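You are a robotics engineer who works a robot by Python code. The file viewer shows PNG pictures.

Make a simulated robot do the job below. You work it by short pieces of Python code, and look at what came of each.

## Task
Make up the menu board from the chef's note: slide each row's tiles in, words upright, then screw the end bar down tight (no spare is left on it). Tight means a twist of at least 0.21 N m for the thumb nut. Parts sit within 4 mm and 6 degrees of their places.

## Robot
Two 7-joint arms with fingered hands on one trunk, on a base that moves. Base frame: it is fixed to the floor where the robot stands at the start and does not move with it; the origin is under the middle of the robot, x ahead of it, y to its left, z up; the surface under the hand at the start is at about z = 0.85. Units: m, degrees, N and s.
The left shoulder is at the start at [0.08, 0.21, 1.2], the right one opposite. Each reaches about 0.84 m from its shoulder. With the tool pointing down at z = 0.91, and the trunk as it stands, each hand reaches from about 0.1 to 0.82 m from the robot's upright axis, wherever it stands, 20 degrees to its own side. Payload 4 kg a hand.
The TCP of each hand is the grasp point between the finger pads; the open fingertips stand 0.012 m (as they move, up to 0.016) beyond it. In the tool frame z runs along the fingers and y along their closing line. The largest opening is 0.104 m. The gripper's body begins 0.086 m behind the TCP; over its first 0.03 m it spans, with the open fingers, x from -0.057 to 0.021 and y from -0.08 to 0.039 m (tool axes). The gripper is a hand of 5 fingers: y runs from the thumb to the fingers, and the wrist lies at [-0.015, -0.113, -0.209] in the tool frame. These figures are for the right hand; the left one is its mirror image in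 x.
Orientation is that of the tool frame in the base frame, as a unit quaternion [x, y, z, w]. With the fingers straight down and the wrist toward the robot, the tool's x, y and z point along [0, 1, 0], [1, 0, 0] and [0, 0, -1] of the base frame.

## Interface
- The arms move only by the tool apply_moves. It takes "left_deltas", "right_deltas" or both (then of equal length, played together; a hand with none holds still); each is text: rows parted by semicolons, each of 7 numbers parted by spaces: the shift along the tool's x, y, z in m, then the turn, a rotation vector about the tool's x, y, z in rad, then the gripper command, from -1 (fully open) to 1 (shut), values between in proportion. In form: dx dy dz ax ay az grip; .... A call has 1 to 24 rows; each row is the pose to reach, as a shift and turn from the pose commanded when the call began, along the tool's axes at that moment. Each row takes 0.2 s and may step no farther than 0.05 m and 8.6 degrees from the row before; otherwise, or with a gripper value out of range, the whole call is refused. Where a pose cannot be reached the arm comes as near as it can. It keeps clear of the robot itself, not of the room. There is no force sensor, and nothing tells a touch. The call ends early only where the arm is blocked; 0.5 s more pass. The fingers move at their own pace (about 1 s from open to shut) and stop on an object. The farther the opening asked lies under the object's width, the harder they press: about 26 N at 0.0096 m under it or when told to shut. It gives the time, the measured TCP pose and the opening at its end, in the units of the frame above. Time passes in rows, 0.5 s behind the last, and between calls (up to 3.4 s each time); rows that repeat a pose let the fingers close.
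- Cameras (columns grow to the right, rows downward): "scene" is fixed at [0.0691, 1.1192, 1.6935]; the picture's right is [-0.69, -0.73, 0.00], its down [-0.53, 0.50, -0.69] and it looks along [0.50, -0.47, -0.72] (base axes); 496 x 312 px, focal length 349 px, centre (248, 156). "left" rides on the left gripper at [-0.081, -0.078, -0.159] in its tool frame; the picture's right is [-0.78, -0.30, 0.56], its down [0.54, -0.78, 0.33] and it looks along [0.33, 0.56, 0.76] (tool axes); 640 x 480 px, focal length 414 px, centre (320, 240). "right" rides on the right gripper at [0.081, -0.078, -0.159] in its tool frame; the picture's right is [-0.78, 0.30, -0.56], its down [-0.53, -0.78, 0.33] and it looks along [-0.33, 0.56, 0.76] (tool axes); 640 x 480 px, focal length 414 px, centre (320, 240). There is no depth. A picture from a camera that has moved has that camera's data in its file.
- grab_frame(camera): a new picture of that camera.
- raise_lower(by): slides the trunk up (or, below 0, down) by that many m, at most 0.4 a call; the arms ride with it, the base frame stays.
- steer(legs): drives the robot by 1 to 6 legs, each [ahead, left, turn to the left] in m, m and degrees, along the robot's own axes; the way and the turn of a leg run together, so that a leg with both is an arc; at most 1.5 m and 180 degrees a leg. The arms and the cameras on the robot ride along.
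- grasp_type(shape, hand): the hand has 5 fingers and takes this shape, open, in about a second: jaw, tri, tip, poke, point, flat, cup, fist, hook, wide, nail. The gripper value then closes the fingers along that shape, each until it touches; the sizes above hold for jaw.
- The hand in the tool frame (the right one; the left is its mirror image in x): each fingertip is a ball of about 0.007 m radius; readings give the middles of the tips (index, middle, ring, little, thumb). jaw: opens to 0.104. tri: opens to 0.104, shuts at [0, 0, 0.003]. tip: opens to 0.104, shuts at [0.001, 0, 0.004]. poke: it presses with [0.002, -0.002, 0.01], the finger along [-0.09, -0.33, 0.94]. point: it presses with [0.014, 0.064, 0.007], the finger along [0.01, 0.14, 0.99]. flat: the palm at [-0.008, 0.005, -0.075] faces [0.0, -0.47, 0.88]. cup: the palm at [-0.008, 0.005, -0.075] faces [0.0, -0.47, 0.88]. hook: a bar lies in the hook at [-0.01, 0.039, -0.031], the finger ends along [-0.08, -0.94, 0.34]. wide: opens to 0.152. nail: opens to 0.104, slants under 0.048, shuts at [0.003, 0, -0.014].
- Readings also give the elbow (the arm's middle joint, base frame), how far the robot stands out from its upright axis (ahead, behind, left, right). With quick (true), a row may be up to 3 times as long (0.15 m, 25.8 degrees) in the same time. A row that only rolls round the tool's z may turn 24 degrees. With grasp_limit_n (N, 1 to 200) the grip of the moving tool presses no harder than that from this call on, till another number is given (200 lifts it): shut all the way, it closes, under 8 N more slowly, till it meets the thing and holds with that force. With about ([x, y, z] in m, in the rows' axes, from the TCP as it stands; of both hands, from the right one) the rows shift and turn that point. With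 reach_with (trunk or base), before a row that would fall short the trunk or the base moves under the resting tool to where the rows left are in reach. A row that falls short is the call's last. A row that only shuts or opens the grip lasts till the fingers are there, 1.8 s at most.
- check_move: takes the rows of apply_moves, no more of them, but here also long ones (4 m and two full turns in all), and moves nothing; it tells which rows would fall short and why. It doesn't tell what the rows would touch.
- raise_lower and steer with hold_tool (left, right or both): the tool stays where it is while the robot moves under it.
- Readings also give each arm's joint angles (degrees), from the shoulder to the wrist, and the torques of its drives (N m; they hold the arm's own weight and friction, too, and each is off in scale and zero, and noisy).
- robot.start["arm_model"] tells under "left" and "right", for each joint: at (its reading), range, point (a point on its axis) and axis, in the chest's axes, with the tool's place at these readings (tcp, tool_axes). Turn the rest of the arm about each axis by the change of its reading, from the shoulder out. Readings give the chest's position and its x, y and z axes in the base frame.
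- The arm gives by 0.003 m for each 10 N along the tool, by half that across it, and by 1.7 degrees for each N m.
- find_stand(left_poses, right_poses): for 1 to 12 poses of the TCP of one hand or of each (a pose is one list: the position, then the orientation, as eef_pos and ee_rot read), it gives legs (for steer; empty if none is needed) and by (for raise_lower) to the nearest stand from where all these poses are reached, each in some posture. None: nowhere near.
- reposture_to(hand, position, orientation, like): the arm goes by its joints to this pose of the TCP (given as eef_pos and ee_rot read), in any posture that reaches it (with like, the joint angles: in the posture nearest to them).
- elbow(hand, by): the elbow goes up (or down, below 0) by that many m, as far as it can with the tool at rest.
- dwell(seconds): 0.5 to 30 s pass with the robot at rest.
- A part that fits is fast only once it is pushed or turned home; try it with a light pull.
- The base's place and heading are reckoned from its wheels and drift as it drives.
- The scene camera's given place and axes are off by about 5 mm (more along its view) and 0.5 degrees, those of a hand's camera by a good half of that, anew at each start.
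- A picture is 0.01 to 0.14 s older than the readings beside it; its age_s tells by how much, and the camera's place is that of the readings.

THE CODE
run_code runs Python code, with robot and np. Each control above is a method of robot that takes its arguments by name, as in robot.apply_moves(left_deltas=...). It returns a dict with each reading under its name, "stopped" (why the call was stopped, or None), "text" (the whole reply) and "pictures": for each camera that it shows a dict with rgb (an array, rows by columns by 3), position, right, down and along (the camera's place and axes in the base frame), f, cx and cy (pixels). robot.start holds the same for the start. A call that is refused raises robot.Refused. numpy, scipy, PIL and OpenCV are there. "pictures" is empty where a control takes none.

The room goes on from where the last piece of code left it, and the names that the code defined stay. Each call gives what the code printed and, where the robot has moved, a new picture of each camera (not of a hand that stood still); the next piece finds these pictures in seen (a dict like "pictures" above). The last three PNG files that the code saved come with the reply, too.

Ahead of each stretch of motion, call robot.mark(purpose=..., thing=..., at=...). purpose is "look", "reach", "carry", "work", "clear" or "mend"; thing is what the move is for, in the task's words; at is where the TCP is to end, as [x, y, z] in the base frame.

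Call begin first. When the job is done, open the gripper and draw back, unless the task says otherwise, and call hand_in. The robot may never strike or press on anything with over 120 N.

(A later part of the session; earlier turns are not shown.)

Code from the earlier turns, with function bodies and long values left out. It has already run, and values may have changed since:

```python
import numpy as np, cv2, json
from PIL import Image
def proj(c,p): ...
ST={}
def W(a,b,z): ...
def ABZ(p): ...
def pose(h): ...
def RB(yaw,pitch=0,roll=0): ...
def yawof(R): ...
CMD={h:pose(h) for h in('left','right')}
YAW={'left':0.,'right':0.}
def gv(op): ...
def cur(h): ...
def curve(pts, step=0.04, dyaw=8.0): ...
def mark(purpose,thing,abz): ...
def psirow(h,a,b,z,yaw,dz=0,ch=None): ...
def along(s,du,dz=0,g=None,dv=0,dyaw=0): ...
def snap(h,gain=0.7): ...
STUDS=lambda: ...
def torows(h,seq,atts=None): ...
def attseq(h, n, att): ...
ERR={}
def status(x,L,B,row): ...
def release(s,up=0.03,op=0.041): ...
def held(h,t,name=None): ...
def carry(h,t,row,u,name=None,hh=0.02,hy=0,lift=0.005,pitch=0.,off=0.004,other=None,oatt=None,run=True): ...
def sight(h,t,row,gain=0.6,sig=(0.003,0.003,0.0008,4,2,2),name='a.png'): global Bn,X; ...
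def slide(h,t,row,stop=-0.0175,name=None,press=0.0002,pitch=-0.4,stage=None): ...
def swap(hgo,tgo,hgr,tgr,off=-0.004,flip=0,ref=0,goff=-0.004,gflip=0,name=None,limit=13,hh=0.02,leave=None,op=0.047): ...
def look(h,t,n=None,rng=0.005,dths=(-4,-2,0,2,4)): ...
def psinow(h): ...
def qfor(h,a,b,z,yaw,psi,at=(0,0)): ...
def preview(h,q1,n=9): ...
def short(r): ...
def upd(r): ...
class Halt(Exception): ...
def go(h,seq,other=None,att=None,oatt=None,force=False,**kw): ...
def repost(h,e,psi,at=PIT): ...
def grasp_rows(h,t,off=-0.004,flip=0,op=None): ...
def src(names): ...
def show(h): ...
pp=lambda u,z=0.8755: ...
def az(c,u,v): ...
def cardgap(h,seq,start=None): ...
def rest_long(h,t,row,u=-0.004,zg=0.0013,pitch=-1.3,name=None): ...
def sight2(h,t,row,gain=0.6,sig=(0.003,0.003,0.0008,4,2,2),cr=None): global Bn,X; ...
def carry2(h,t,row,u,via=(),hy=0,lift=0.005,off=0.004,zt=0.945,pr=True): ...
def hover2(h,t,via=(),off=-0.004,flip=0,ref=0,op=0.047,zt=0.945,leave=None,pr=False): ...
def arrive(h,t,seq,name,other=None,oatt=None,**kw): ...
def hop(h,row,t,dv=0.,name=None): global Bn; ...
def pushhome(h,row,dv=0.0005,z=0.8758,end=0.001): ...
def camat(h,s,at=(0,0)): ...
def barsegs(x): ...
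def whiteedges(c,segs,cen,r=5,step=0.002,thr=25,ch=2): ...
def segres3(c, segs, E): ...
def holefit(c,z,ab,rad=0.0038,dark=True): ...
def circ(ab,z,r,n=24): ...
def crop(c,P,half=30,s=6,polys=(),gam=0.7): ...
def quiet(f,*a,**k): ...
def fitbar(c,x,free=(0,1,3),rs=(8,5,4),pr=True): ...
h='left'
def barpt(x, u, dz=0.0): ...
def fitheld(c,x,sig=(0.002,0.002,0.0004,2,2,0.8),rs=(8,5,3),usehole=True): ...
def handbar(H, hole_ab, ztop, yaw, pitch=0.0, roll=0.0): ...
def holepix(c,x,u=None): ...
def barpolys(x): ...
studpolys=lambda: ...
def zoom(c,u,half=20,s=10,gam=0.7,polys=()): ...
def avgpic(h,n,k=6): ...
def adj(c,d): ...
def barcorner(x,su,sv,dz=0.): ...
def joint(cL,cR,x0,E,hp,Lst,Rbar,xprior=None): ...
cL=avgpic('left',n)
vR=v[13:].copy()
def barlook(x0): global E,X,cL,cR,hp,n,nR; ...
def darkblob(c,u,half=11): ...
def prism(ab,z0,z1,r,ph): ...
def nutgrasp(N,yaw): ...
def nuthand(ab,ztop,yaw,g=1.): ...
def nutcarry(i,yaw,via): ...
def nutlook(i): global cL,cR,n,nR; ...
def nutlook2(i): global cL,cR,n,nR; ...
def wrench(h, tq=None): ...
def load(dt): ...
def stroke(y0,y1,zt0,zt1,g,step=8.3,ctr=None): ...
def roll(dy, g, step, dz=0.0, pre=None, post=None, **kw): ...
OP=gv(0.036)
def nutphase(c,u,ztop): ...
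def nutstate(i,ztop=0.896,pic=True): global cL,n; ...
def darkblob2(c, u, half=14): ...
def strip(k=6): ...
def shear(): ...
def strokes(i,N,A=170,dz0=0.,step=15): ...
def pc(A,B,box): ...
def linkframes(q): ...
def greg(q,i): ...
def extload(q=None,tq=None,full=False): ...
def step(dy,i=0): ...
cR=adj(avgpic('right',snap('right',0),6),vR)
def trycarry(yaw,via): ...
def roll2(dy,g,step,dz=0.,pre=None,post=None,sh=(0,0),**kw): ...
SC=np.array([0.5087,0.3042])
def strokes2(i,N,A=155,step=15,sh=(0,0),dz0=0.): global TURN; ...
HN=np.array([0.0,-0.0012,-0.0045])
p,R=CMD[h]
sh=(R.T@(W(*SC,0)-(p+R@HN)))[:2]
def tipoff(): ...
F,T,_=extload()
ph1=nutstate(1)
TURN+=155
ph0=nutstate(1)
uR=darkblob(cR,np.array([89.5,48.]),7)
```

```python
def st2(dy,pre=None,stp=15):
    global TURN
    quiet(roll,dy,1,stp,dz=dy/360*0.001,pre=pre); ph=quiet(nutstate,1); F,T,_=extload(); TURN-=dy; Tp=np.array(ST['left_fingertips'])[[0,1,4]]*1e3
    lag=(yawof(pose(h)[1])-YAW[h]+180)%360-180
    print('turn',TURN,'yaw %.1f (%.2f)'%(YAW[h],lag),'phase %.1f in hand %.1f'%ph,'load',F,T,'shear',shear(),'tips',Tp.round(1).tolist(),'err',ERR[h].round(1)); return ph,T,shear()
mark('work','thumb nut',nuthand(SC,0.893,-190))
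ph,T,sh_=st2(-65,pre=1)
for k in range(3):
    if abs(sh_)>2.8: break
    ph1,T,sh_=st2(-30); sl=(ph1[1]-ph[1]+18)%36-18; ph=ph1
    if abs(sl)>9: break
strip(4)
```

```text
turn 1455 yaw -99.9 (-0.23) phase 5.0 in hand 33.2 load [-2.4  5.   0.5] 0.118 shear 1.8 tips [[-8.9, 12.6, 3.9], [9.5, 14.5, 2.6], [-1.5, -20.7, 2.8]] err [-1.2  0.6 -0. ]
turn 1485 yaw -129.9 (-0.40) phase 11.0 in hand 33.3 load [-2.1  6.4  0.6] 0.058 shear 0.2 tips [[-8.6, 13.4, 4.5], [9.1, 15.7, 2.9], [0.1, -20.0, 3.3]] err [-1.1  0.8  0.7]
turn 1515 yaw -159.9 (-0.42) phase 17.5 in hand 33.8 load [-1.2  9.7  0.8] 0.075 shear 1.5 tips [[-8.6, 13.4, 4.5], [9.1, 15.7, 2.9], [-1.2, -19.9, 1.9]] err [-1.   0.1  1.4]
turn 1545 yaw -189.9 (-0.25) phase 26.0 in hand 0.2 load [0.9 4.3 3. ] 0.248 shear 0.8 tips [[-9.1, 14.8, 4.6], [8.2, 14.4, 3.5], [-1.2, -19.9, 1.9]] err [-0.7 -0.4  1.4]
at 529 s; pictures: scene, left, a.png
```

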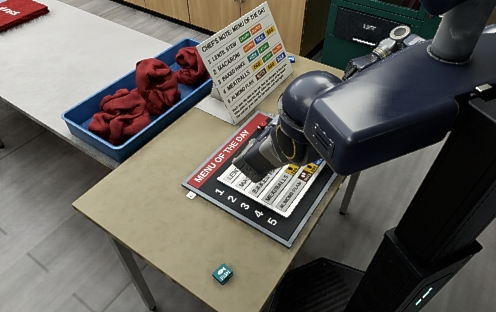

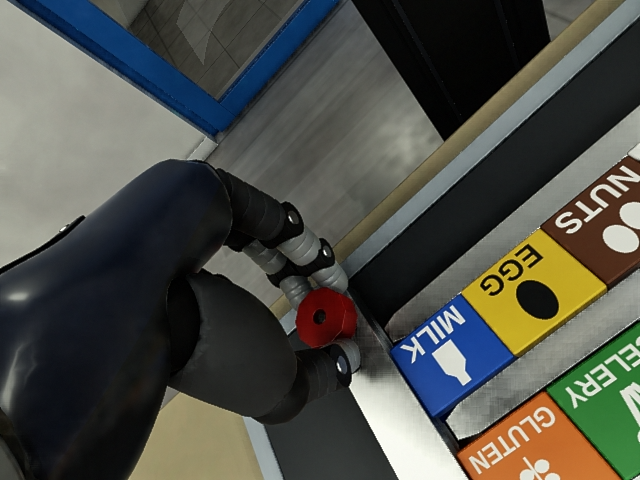

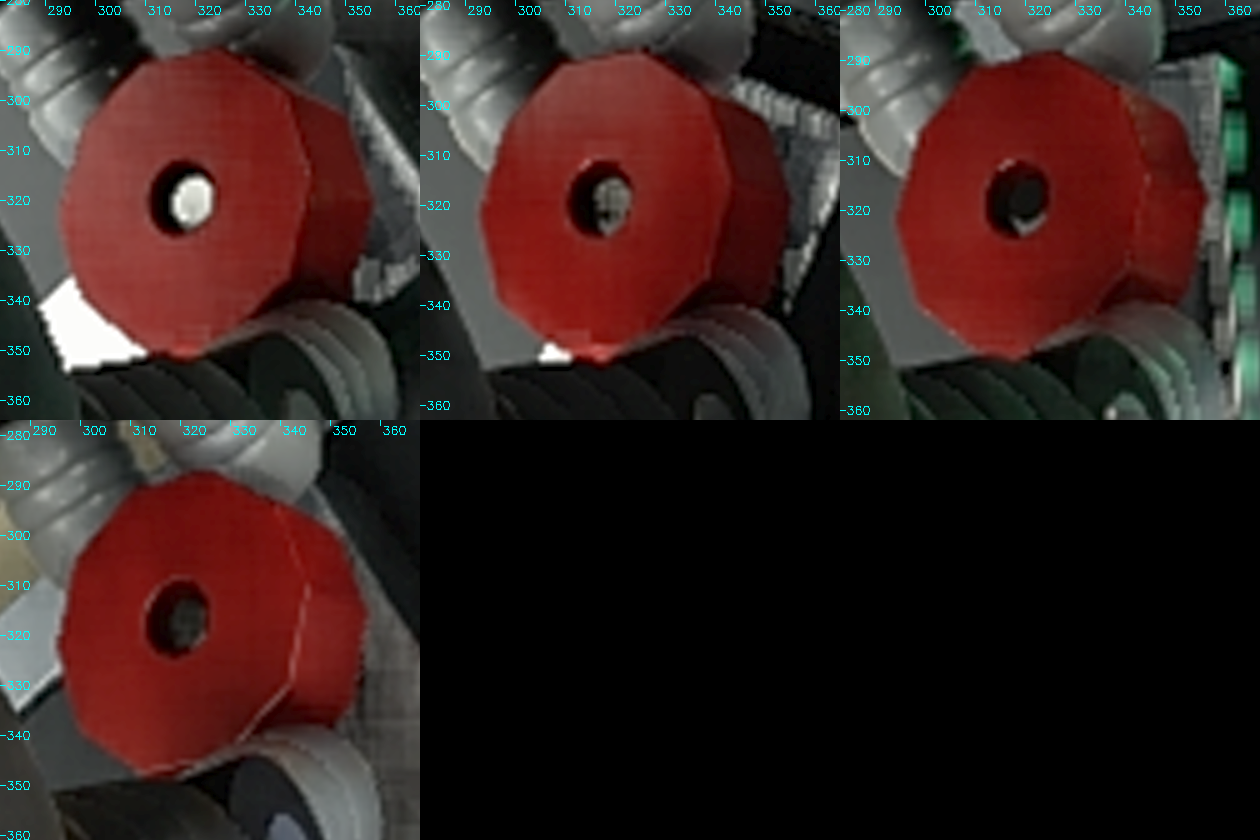

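```python
mark('work','thumb nut',nuthand(SC,0.893,-150))
quiet(roll2,130,OP,22,pre=OP); ph=nutstate(1); print('tip',tipoff())
for k in range(6):
    ph1,T,sh_=st2(-21,pre=1 if k==0 else None,stp=21); sl=(ph1[1]-ph[1]+18)%36-18; ph=ph1
    if abs(sh_)>2.8 or (k>0 and abs(sl)>7): break
strip(min(k+2,6))
```

```text
hole px [318.1 319.7] phase 26.0 (in hand 14.2) R 13.7
tip [1.7 0.3]
turn 1566 yaw -80.9 (-0.09) phase 22.0 in hand 31.0 load [-4.6  3.4 -1.8] 0.097 shear 1.0 tips [[-8.9, 13.9, 4.1], [9.1, 14.4, 2.8], [-0.9, -21.2, 2.5]] err [-0.6  0.4 -1.2]
turn 1587 yaw -101.9 (0.28) phase 10.5 in hand 4.1 load [-2.9  1.2 -1. ] 0.175 shear 2.7 tips [[-8.9, 13.9, 4.1], [9.1, 14.4, 2.8], [-2.6, -20.2, 3.0]] err [ 0.4  0.4 -1. ]
at 535 s; pictures: scene, left, a.png
```

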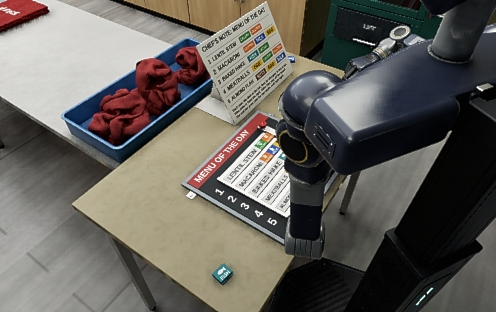

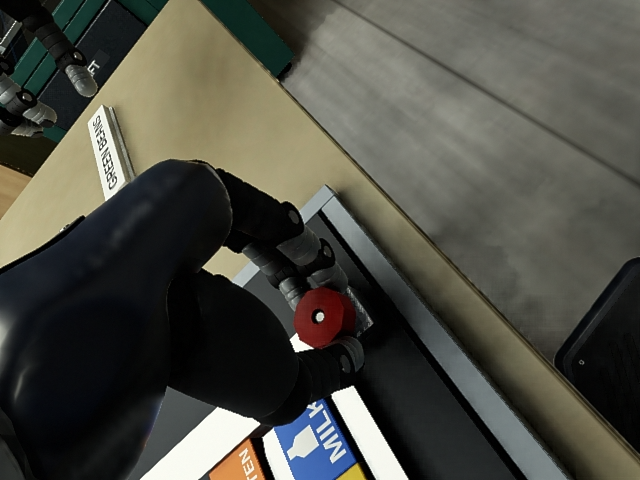

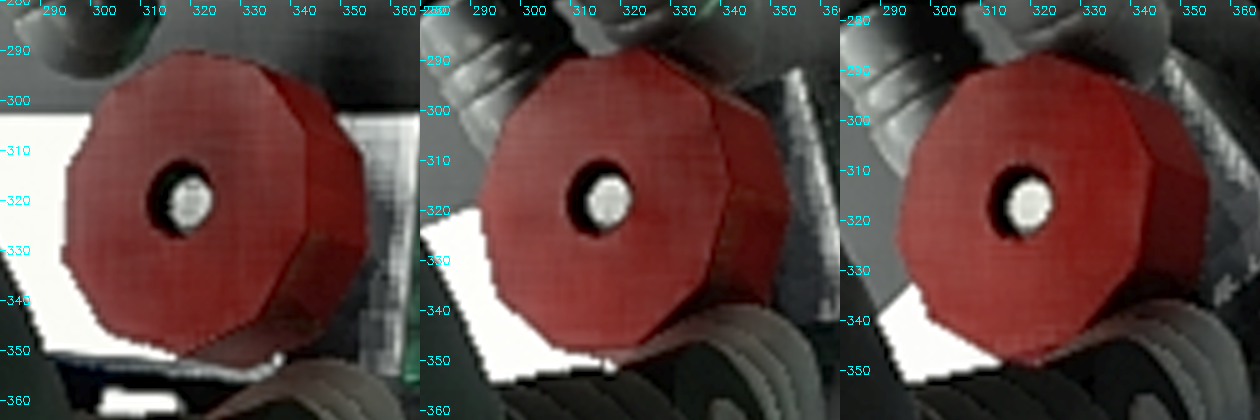

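```python
mark('work','thumb nut',nuthand(SC,0.893,-130))
quiet(roll,-6,1,24,pre=1,grasp_limit_n=200); ph=quiet(nutstate,1); T=np.array(ST['left_fingertips'])[[0,1,4]]*1e3
print('yaw %.1f (%.2f)'%(YAW[h],(yawof(pose(h)[1])-YAW[h]+180)%360-180),'phase',ph[0],'load',extload(full=True),'shear',shear(),'tips',T.round(1).tolist(),'err',ERR[h].round(1))
for k in range(3):
    if abs(shear())>5: break
    step(-7,1)
strip(4)
```

```text
yaw -107.9 (0.67) phase 9.0 load (array([-4.6, -0.1,  0.8]), np.float64(0.397), np.float64(0.076), array([ 1.01,  1.73,  1.47, -0.22, -0.82,  0.13, -0.5 ])) shear 1.4 tips [[-13.1, 12.1, 4.1], [10.4, 13.3, 3.4], [-2.8, -19.4, 2.9]] err [-0.2  0.1 -0.3]
yaw -114.9 (0.42) phase 2.0 load (array([-2.7,  1.9,  1.4]), np.float64(0.396), np.float64(0.076), array([-0.  ,  1.41,  0.17, -0.14, -0.59,  0.32, -0.44])) shear 2.9 tips [[-11.1, 13.2, 5.2], [9.4, 13.0, 4.2], [-3.8, -19.3, 3.0]] err [ 0.  -0.2 -0. ]
yaw -121.9 (0.37) phase 34.0 load (array([-4.8,  0.7,  0.1]), np.float64(0.408), np.float64(0.077), array([ 1.04,  1.66,  1.57, -0.18, -0.73,  0.24, -0.51])) shear 3.3 tips [[-10.9, 13.5, 4.9], [9.9, 12.4, 3.9], [-3.8, -19.3, 3.0]] err [ 0.1  0.1 -0.1]
yaw -128.9 (0.47) phase 25.0 load (array([-3.9,  4. ,  0.7]), np.float64(0.36), np.float64(0.076), array([ 0.07,  2.19,  0.95,  0.07, -0.79,  0.79, -0.48])) shear 0.6 tips [[-11.8, 13.1, 5.1], [9.2, 14.2, 3.5], [-1.9, -18.2, 3.4]] err [-0.   0.2 -0.6]
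at 539 s; pictures: scene, left, a.png
```

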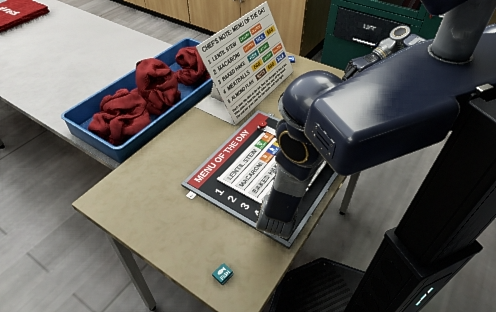

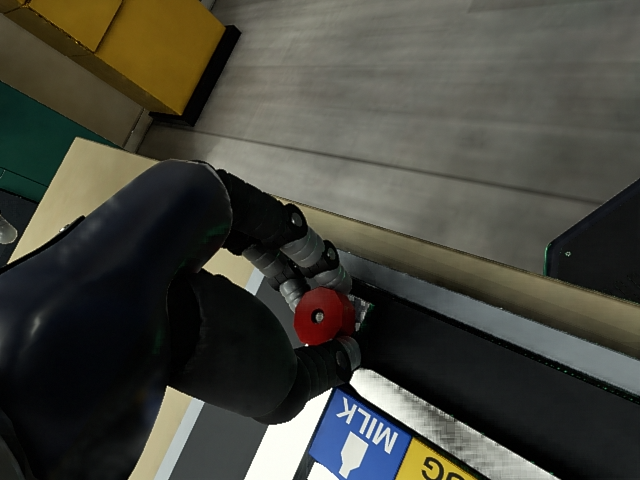

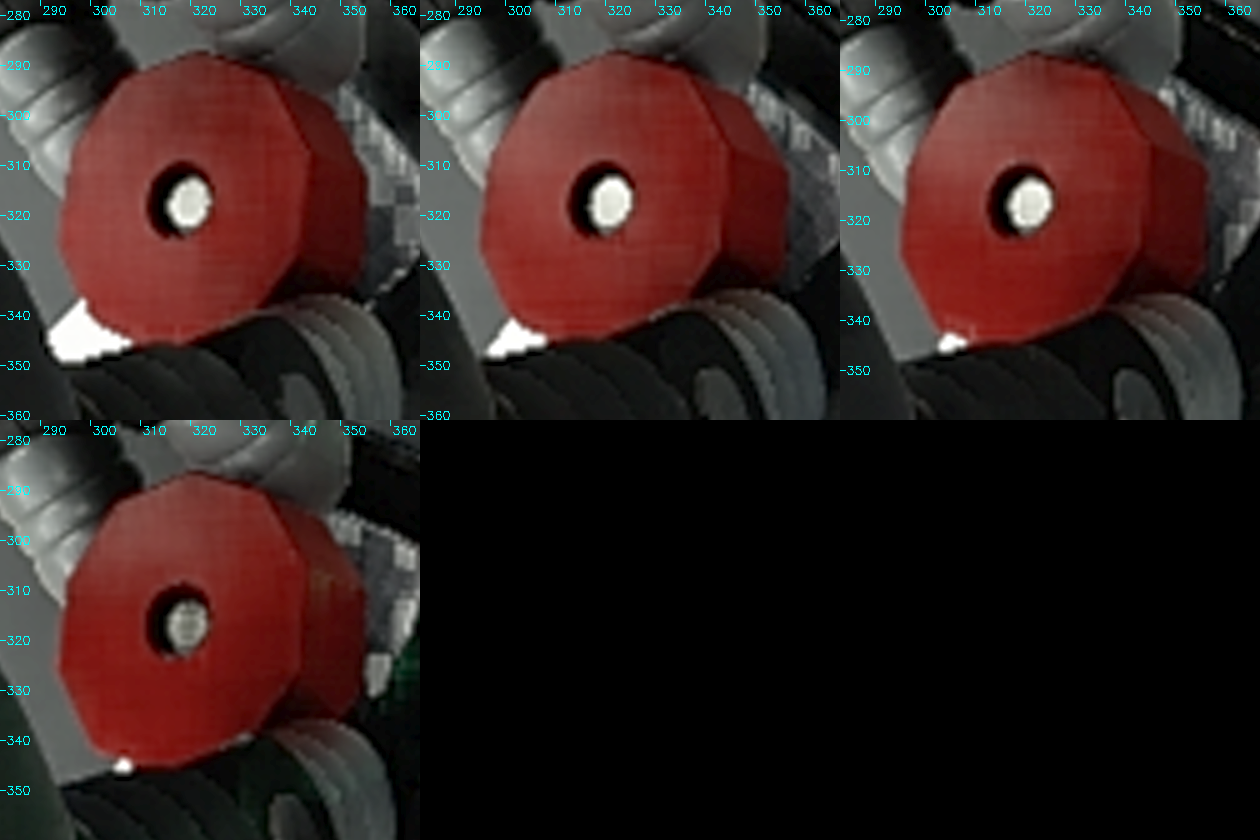

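```python
mark('work','thumb nut',nuthand(SC,0.893,-150))
php=25.
for k in range(3):
    ph=step(-7,1); d=(ph-php+18)%36-18; php=ph; print('   nut turned',d)
    if abs(shear())>4.5 or extload()[1]>0.58 or abs(d)<2: break
strip(k+2)
```

```text
yaw -135.9 (0.96) phase 23.0 load (array([-5.3,  5.8, -0.9]), np.float64(0.716), np.float64(0.076), array([ 0.49,  2.15,  1.53,  0.53, -0.74,  1.18, -0.85])) shear 2.1 tips [[-11.8, 13.1, 5.1], [9.2, 13.9, 4.1], [-3.4, -19.0, 2.5]] err [-0.8 -0.5  0.1]
   nut turned -2.0
at 539 s; pictures: scene, left, a.png
```

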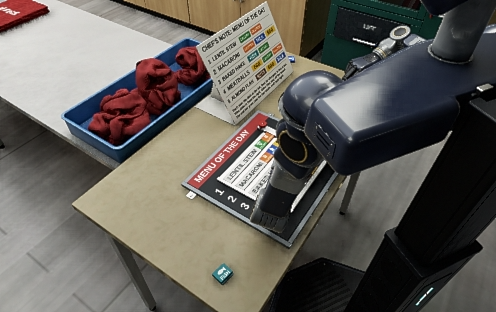

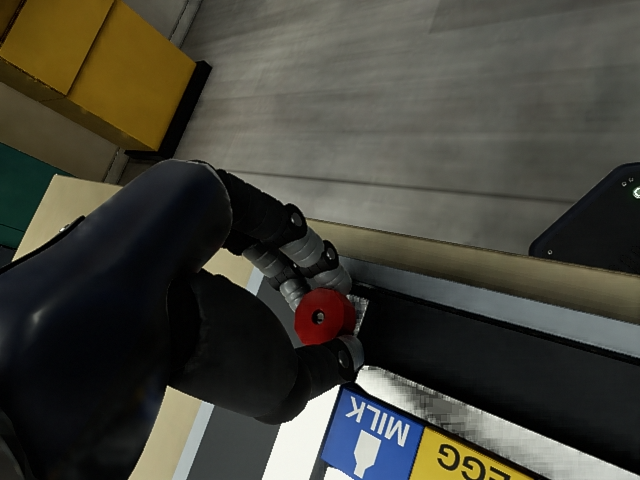

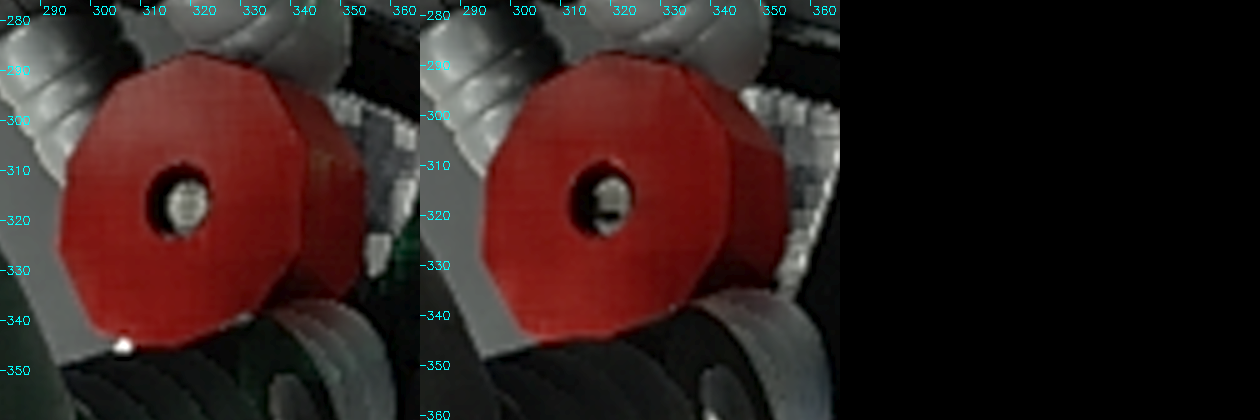

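```python
s=cur(h); mark('clear','thumb nut',s)
o=s.copy(); o[4]=gv(0.05)
go(h,[o]); print(np.array(ST['left_fingertips'])[[0,1,4]].tolist(),extload(),nutstate(1),psinow(h))
def camat(a,b,z,yaw):
    R=RB(yaw); p=W(a,b,z); c=dict(cL); 
    c['position']=p+R@np.array([-0.081,-0.078,-0.159])
    c['right']=R@np.array([-0.78,-0.30,0.56]); c['down']=R@np.array([0.54,-0.78,0.33]); c['along']=R@np.array([0.33,0.56,0.76]); return c
cs_=[(0.5,0.3),(0.78,0.3),(0.78,0.58),(0.5,0.58)]
for P in [(0.5,0.55,1.0,-60),(0.52,0.62,1.02,-60),(0.5,0.5,1.03,-50),(0.55,0.62,1.05,-50),(0.6,0.65,1.05,-70),(0.62,0.6,1.05,-60),(0.65,0.62,1.05,-70),(0.7,0.6,1.05,-80)]:
    c=camat(*P); print(P,[np.round(proj(c,W(a,b,0.875))).astype(int).tolist() for a,b in cs_],psirow(h,*P))
```

```text
left t 541.5 [0.5077 0.3023 0.8879] yaw -135.8 open [0.0499]
   err mm [-0.2 -1.  -0.6] yaw 0.13 tq [0.51, 3.71, 1.65, 2.84, 0.69, 0.72, -0.1] elbow [0.54 0.63 0.96]
   hole px [319.5 315.7] phase 23.0 (in hand 14.8) R 13.9
[[-0.0093, 0.0318, 0.0039], [0.0096, 0.0321, 0.0038], [-0.0009, -0.0334, 0.0025]] (array([-0. , -0.1,  0.1]), np.float64(-0.009), np.float64(0.076)) (np.float64(23.0), np.float64(14.761115333047002)) 15.0
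(0.5, 0.55, 1.0, -60) [[439, 59], [220, 131], [165, 361], [423, 397]] ..........|..........|............
(0.52, 0.62, 1.02, -60) [[470, 7], [253, 90], [207, 299], [464, 300]] ..........|..........|............
(0.5, 0.5, 1.03, -50) [[489, 120], [259, 140], [183, 363], [416, 470]] ..........|..........|............
(0.55, 0.62, 1.05, -50) [[579, 6], [324, 62], [258, 271], [527, 322]] ..........|..........|............
(0.6, 0.65, 1.05, -70) [[497, -9], [279, 103], [272, 307], [570, 247]] ..........|..........|............
(0.62, 0.6, 1.05, -60) [[600, 5], [326, 96], [291, 325], [638, 342]] ..........|..........|............
(0.65, 0.62, 1.05, -70) [[560, -17], [310, 106], [311, 329], [671, 272]] ..........|..........|............
(0.7, 0.6, 1.05, -80) [[551, -21], [309, 131], [356, 361], [753, 234]] ..........|.....010..|............
at 542 s; pictures: scene, left
```

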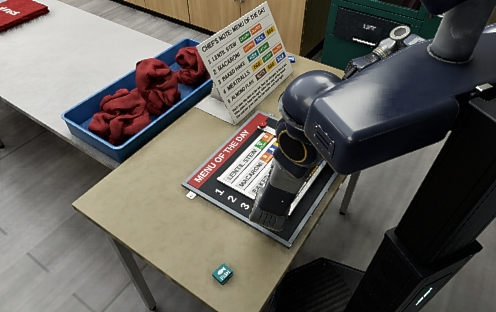

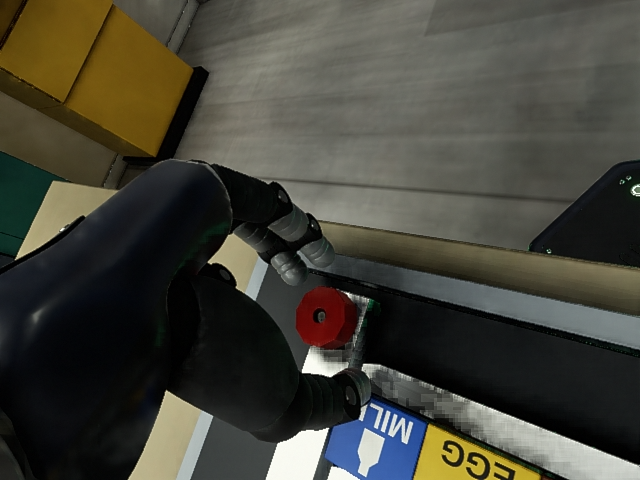

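```python
import cv2
mask=np.zeros((480,640),np.uint8); cv2.fillPoly(mask,[np.array([(0,255),(170,155),(225,160),(330,215),(345,275),(300,300),(375,370),(370,425),(270,450),(175,410),(130,480),(0,480)])],1)
pts=[(a,b) for a in np.linspace(0.53,0.75,5) for b in np.linspace(0.3,0.56,7)]
def vis(P):
    c=camat(*P); k=0
    for a,b in pts:
        u=proj(c,W(a,b,0.875))
        if 3<u[0]<637 and 3<u[1]<477 and not mask[int(u[1]),int(u[0])]: k+=1
    return k/len(pts)
cand=[]
for a in (0.6,0.68,0.76,0.84):
  for b in (0.3,0.38,0.46,0.54,0.62):
    for z in (1.0,1.05):
      for yaw in (-60,-80,-100,-120,-140,-160,-180):
        v=vis((a,b,z,yaw))
        if v>0.85: cand.append((v,a,b,z,yaw))
cand.sort(key=lambda c:np.hypot(c[1]-0.508,c[2]-0.304))
for c in cand[:40]: print(np.round(c,2),psirow(h,*c[1:]))
```

```text
[  0.86   0.6    0.54   1.05 -60.  ] ..........|..........|............
[   0.86    0.76    0.38    1.05 -180.  ] ..........|..........|..0123455653
[  0.94   0.68   0.54   1.05 -80.  ] ..........|.....13432|110000000010
[   0.86    0.76    0.46    1.   -140.  ] ..........|.......023|467899998653
[   0.91    0.76    0.46    1.05 -140.  ] ..........|........12|356789986532
[  0.91   0.6    0.62   1.05 -60.  ] ..........|..........|............
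[   0.86    0.84    0.38    1.05 -160.  ] ..........|..........|011234455542
[   0.94    0.84    0.38    1.05 -180.  ] ..........|..........|.....0112233
[   0.86    0.76    0.54    1.   -100.  ] ..........|.....12466|665555666653
[   0.89    0.76    0.54    1.   -120.  ] ..........|......0134|678888888653
[   0.91    0.76    0.54    1.05 -100.  ] ..........|.....01346|766655566431
[   0.91    0.76    0.54    1.05 -120.  ] ..........|.......023|567888876532
[  0.86   0.68   0.62   1.   -80.  ] ..........|..........|............
[  0.97   0.68   0.62   1.05 -80.  ] ..........|..........|............
[   0.91    0.84    0.46    1.05 -140.  ] ..........|........01|234567887531
[   0.86    0.84    0.46    1.05 -160.  ] ..........|..........|..0123455643
[   0.94    0.76    0.62    1.05 -100.  ] ..........|.......124|322211122231
[   0.86    0.76    0.62    1.05 -120.  ] ..........|.........1|235444444532
[   0.94    0.84    0.54    1.05 -120.  ] ..........|.......012|456789987531
[   0.91    0.84    0.54    1.05 -140.  ] ..........|..........|012345677542
[   1.      0.84    0.62    1.05 -120.  ] ..........|.........0|234567887532
at 542 s; pictures: none, as the robot has not moved
```

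```python
s=cur(h); g=s[4]; e=np.array([0.79,0.60,1.04,-108,-1.])
seq=[along(s,0,0.006),along(s,0,0.022)]
seq+=curve([seq[-1],np.r_[s[:2],0.98,s[3],g],np.array([0.66,0.44,1.02,-118,-0.8]),e],0.04,8.)
seq+=[]
for q_ in seq[::2]+[seq[-1]]: print(np.round(q_,3),psirow(h,*q_[:4]))
print(len(seq),vis(e[:4]),cardgap(h,seq))
AT=attseq(h,len(seq),None); print(robot.check_move(left_deltas=torows(h,seq,AT))['text'][:300])
```

```text
[   0.508    0.303    0.895 -135.881    0.038] 1110111223|4567999999|999999998754
[   0.511    0.307    0.928 -135.476    0.02 ] .......001|2345789999|999999999875
[   0.554    0.347    0.972 -130.63    -0.197] ..........|..12457899|999999998754
[   0.605    0.396    0.996 -125.212   -0.425] ..........|....134688|888888887643
[   0.655    0.448    1.012 -120.029   -0.629] ..........|.....12468|999999987542
[   0.706    0.502    1.024 -115.22    -0.799] ..........|......1346|888888886532
[   0.754    0.557    1.034 -110.88    -0.931] ..........|......0134|666665666532
[   0.79    0.6     1.04 -108.     -1.  ] ..........|.......023|565555555542
[   0.79    0.6     1.04 -108.     -1.  ] ..........|.......023|565555555542
   card gap 251 mm (row 11)
15 0.9142857142857143 0.2514499530730265
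every row is in reach
left fingertips at the last pose, as now bent (base frame): [[0.632, 0.724, 1.035], [0.65, 0.722, 1.036], [0.669, 0.76, 1.094], [0.68, 0.76, 1.101], [0.646, 0.788, 1.036]]
at 542 s; pictures: scene
```

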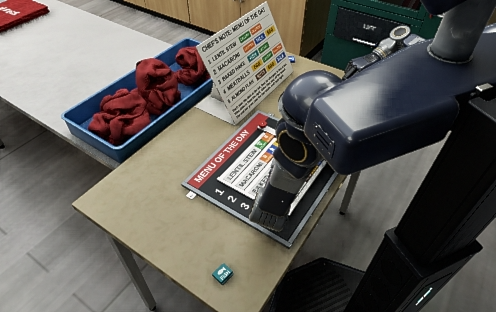

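```python
mark('clear','thumb nut',e); go(h,seq)
cL=avgpic(h,snap(h,0),6); cR=adj(avgpic('right',snap('right',0),6),vR)
def topview(c,z=0.875,a0=0.46,a1=0.84,b0=0.24,b1=0.68,res=0.0004):
    A_,B_=np.meshgrid(np.arange(a1,a0,-res),np.arange(b1,b0,-res),indexing='ij')
    o=W(0,0,z); P=o+A_[...,None]*(W(1,0,z)-o)+B_[...,None]*(W(0,1,z)-o); d=P-np.array(c['position'])
    zz=d@np.array(c['along']); u=c['cx']+c['f']*(d@np.array(c['right']))/zz; v=c['cy']+c['f']*(d@np.array(c['down']))/zz
    return cv2.remap(np.clip(c['rgb'],0,255).astype(np.uint8),u.astype(np.float32),v.astype(np.float32),cv2.INTER_CUBIC)
Image.fromarray(topview(cL)).save('a.png'); Image.fromarray(np.clip(cR['rgb'],0,255).astype(np.uint8)).resize((1280,960),Image.BICUBIC).save('b.png')
```

```text
left t 545.5 [0.7922 0.602  1.0409] yaw -108.0 open [0.097]
   err mm [2.2 2.  0.9] yaw -0.02 tq [-0.48, 10.1, 5.62, -0.07, 0.84, 0.36, -0.1] elbow [0.62 0.86 1.11]
at 547 s; pictures: scene, left, a.png, b.png
```

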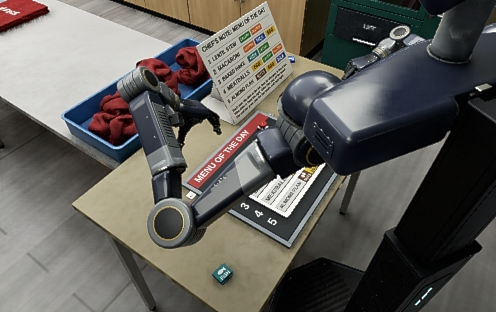

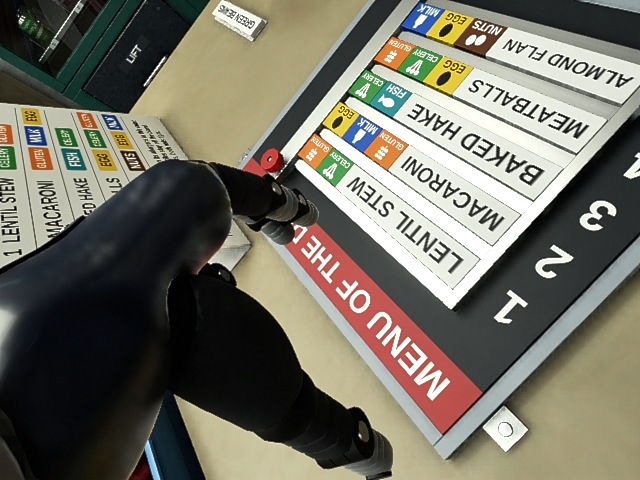

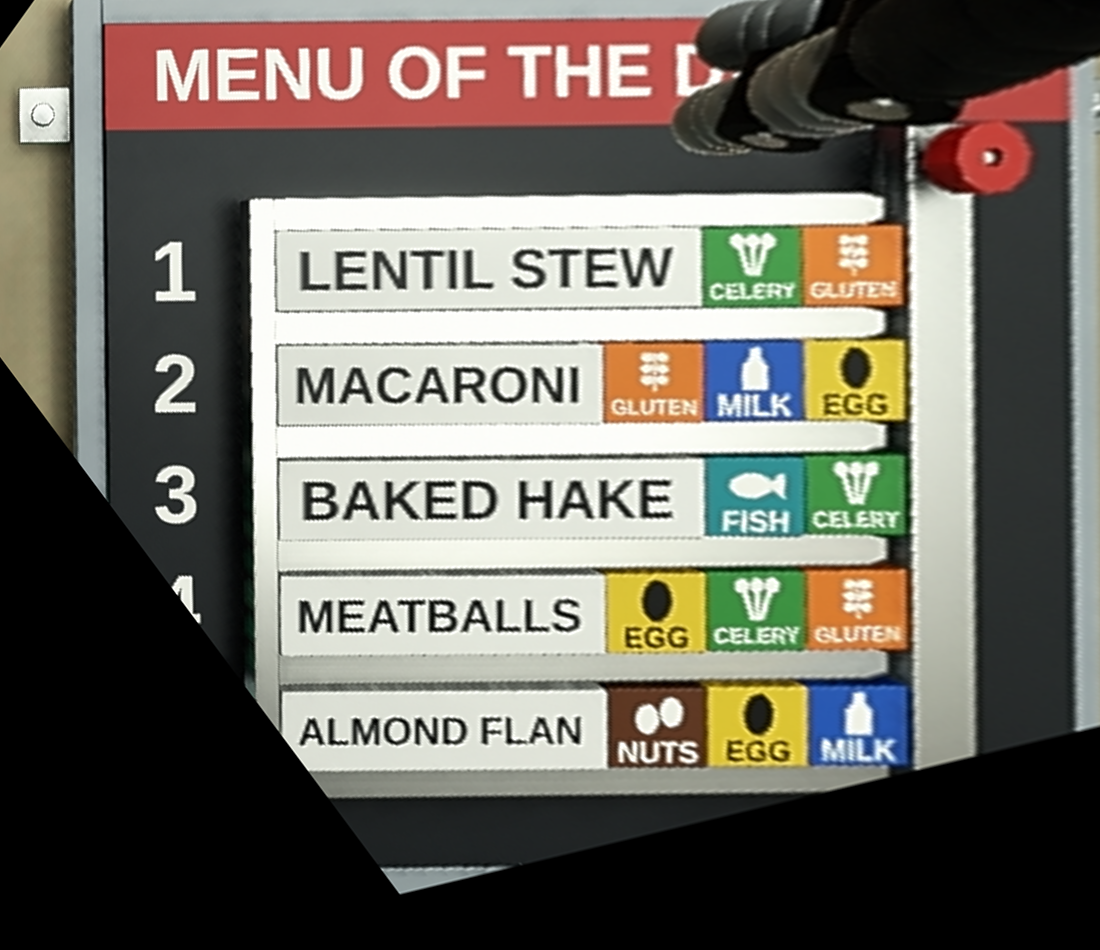

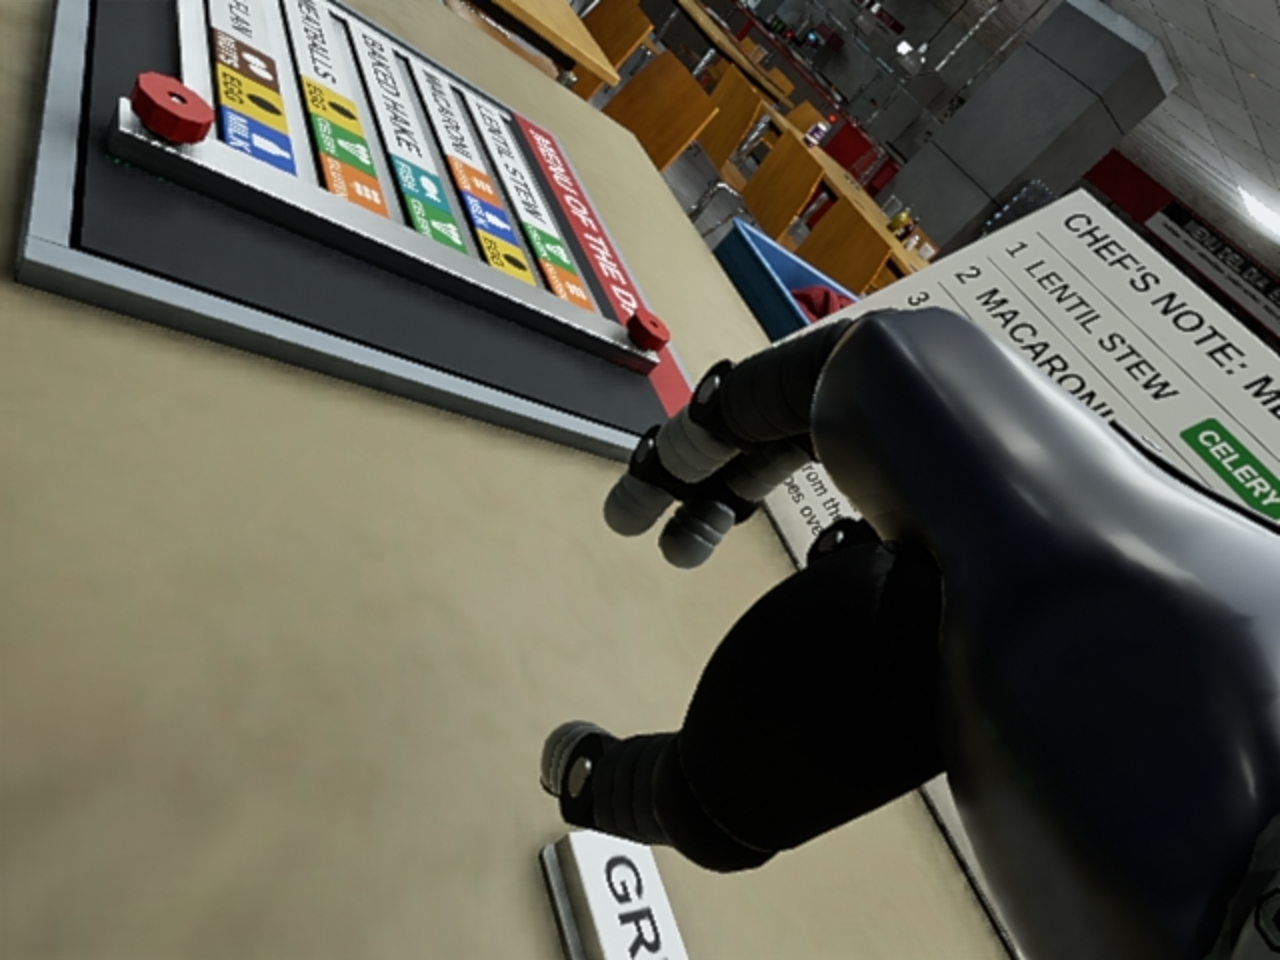

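Request:
hand_in()

```text
Handed in.
```

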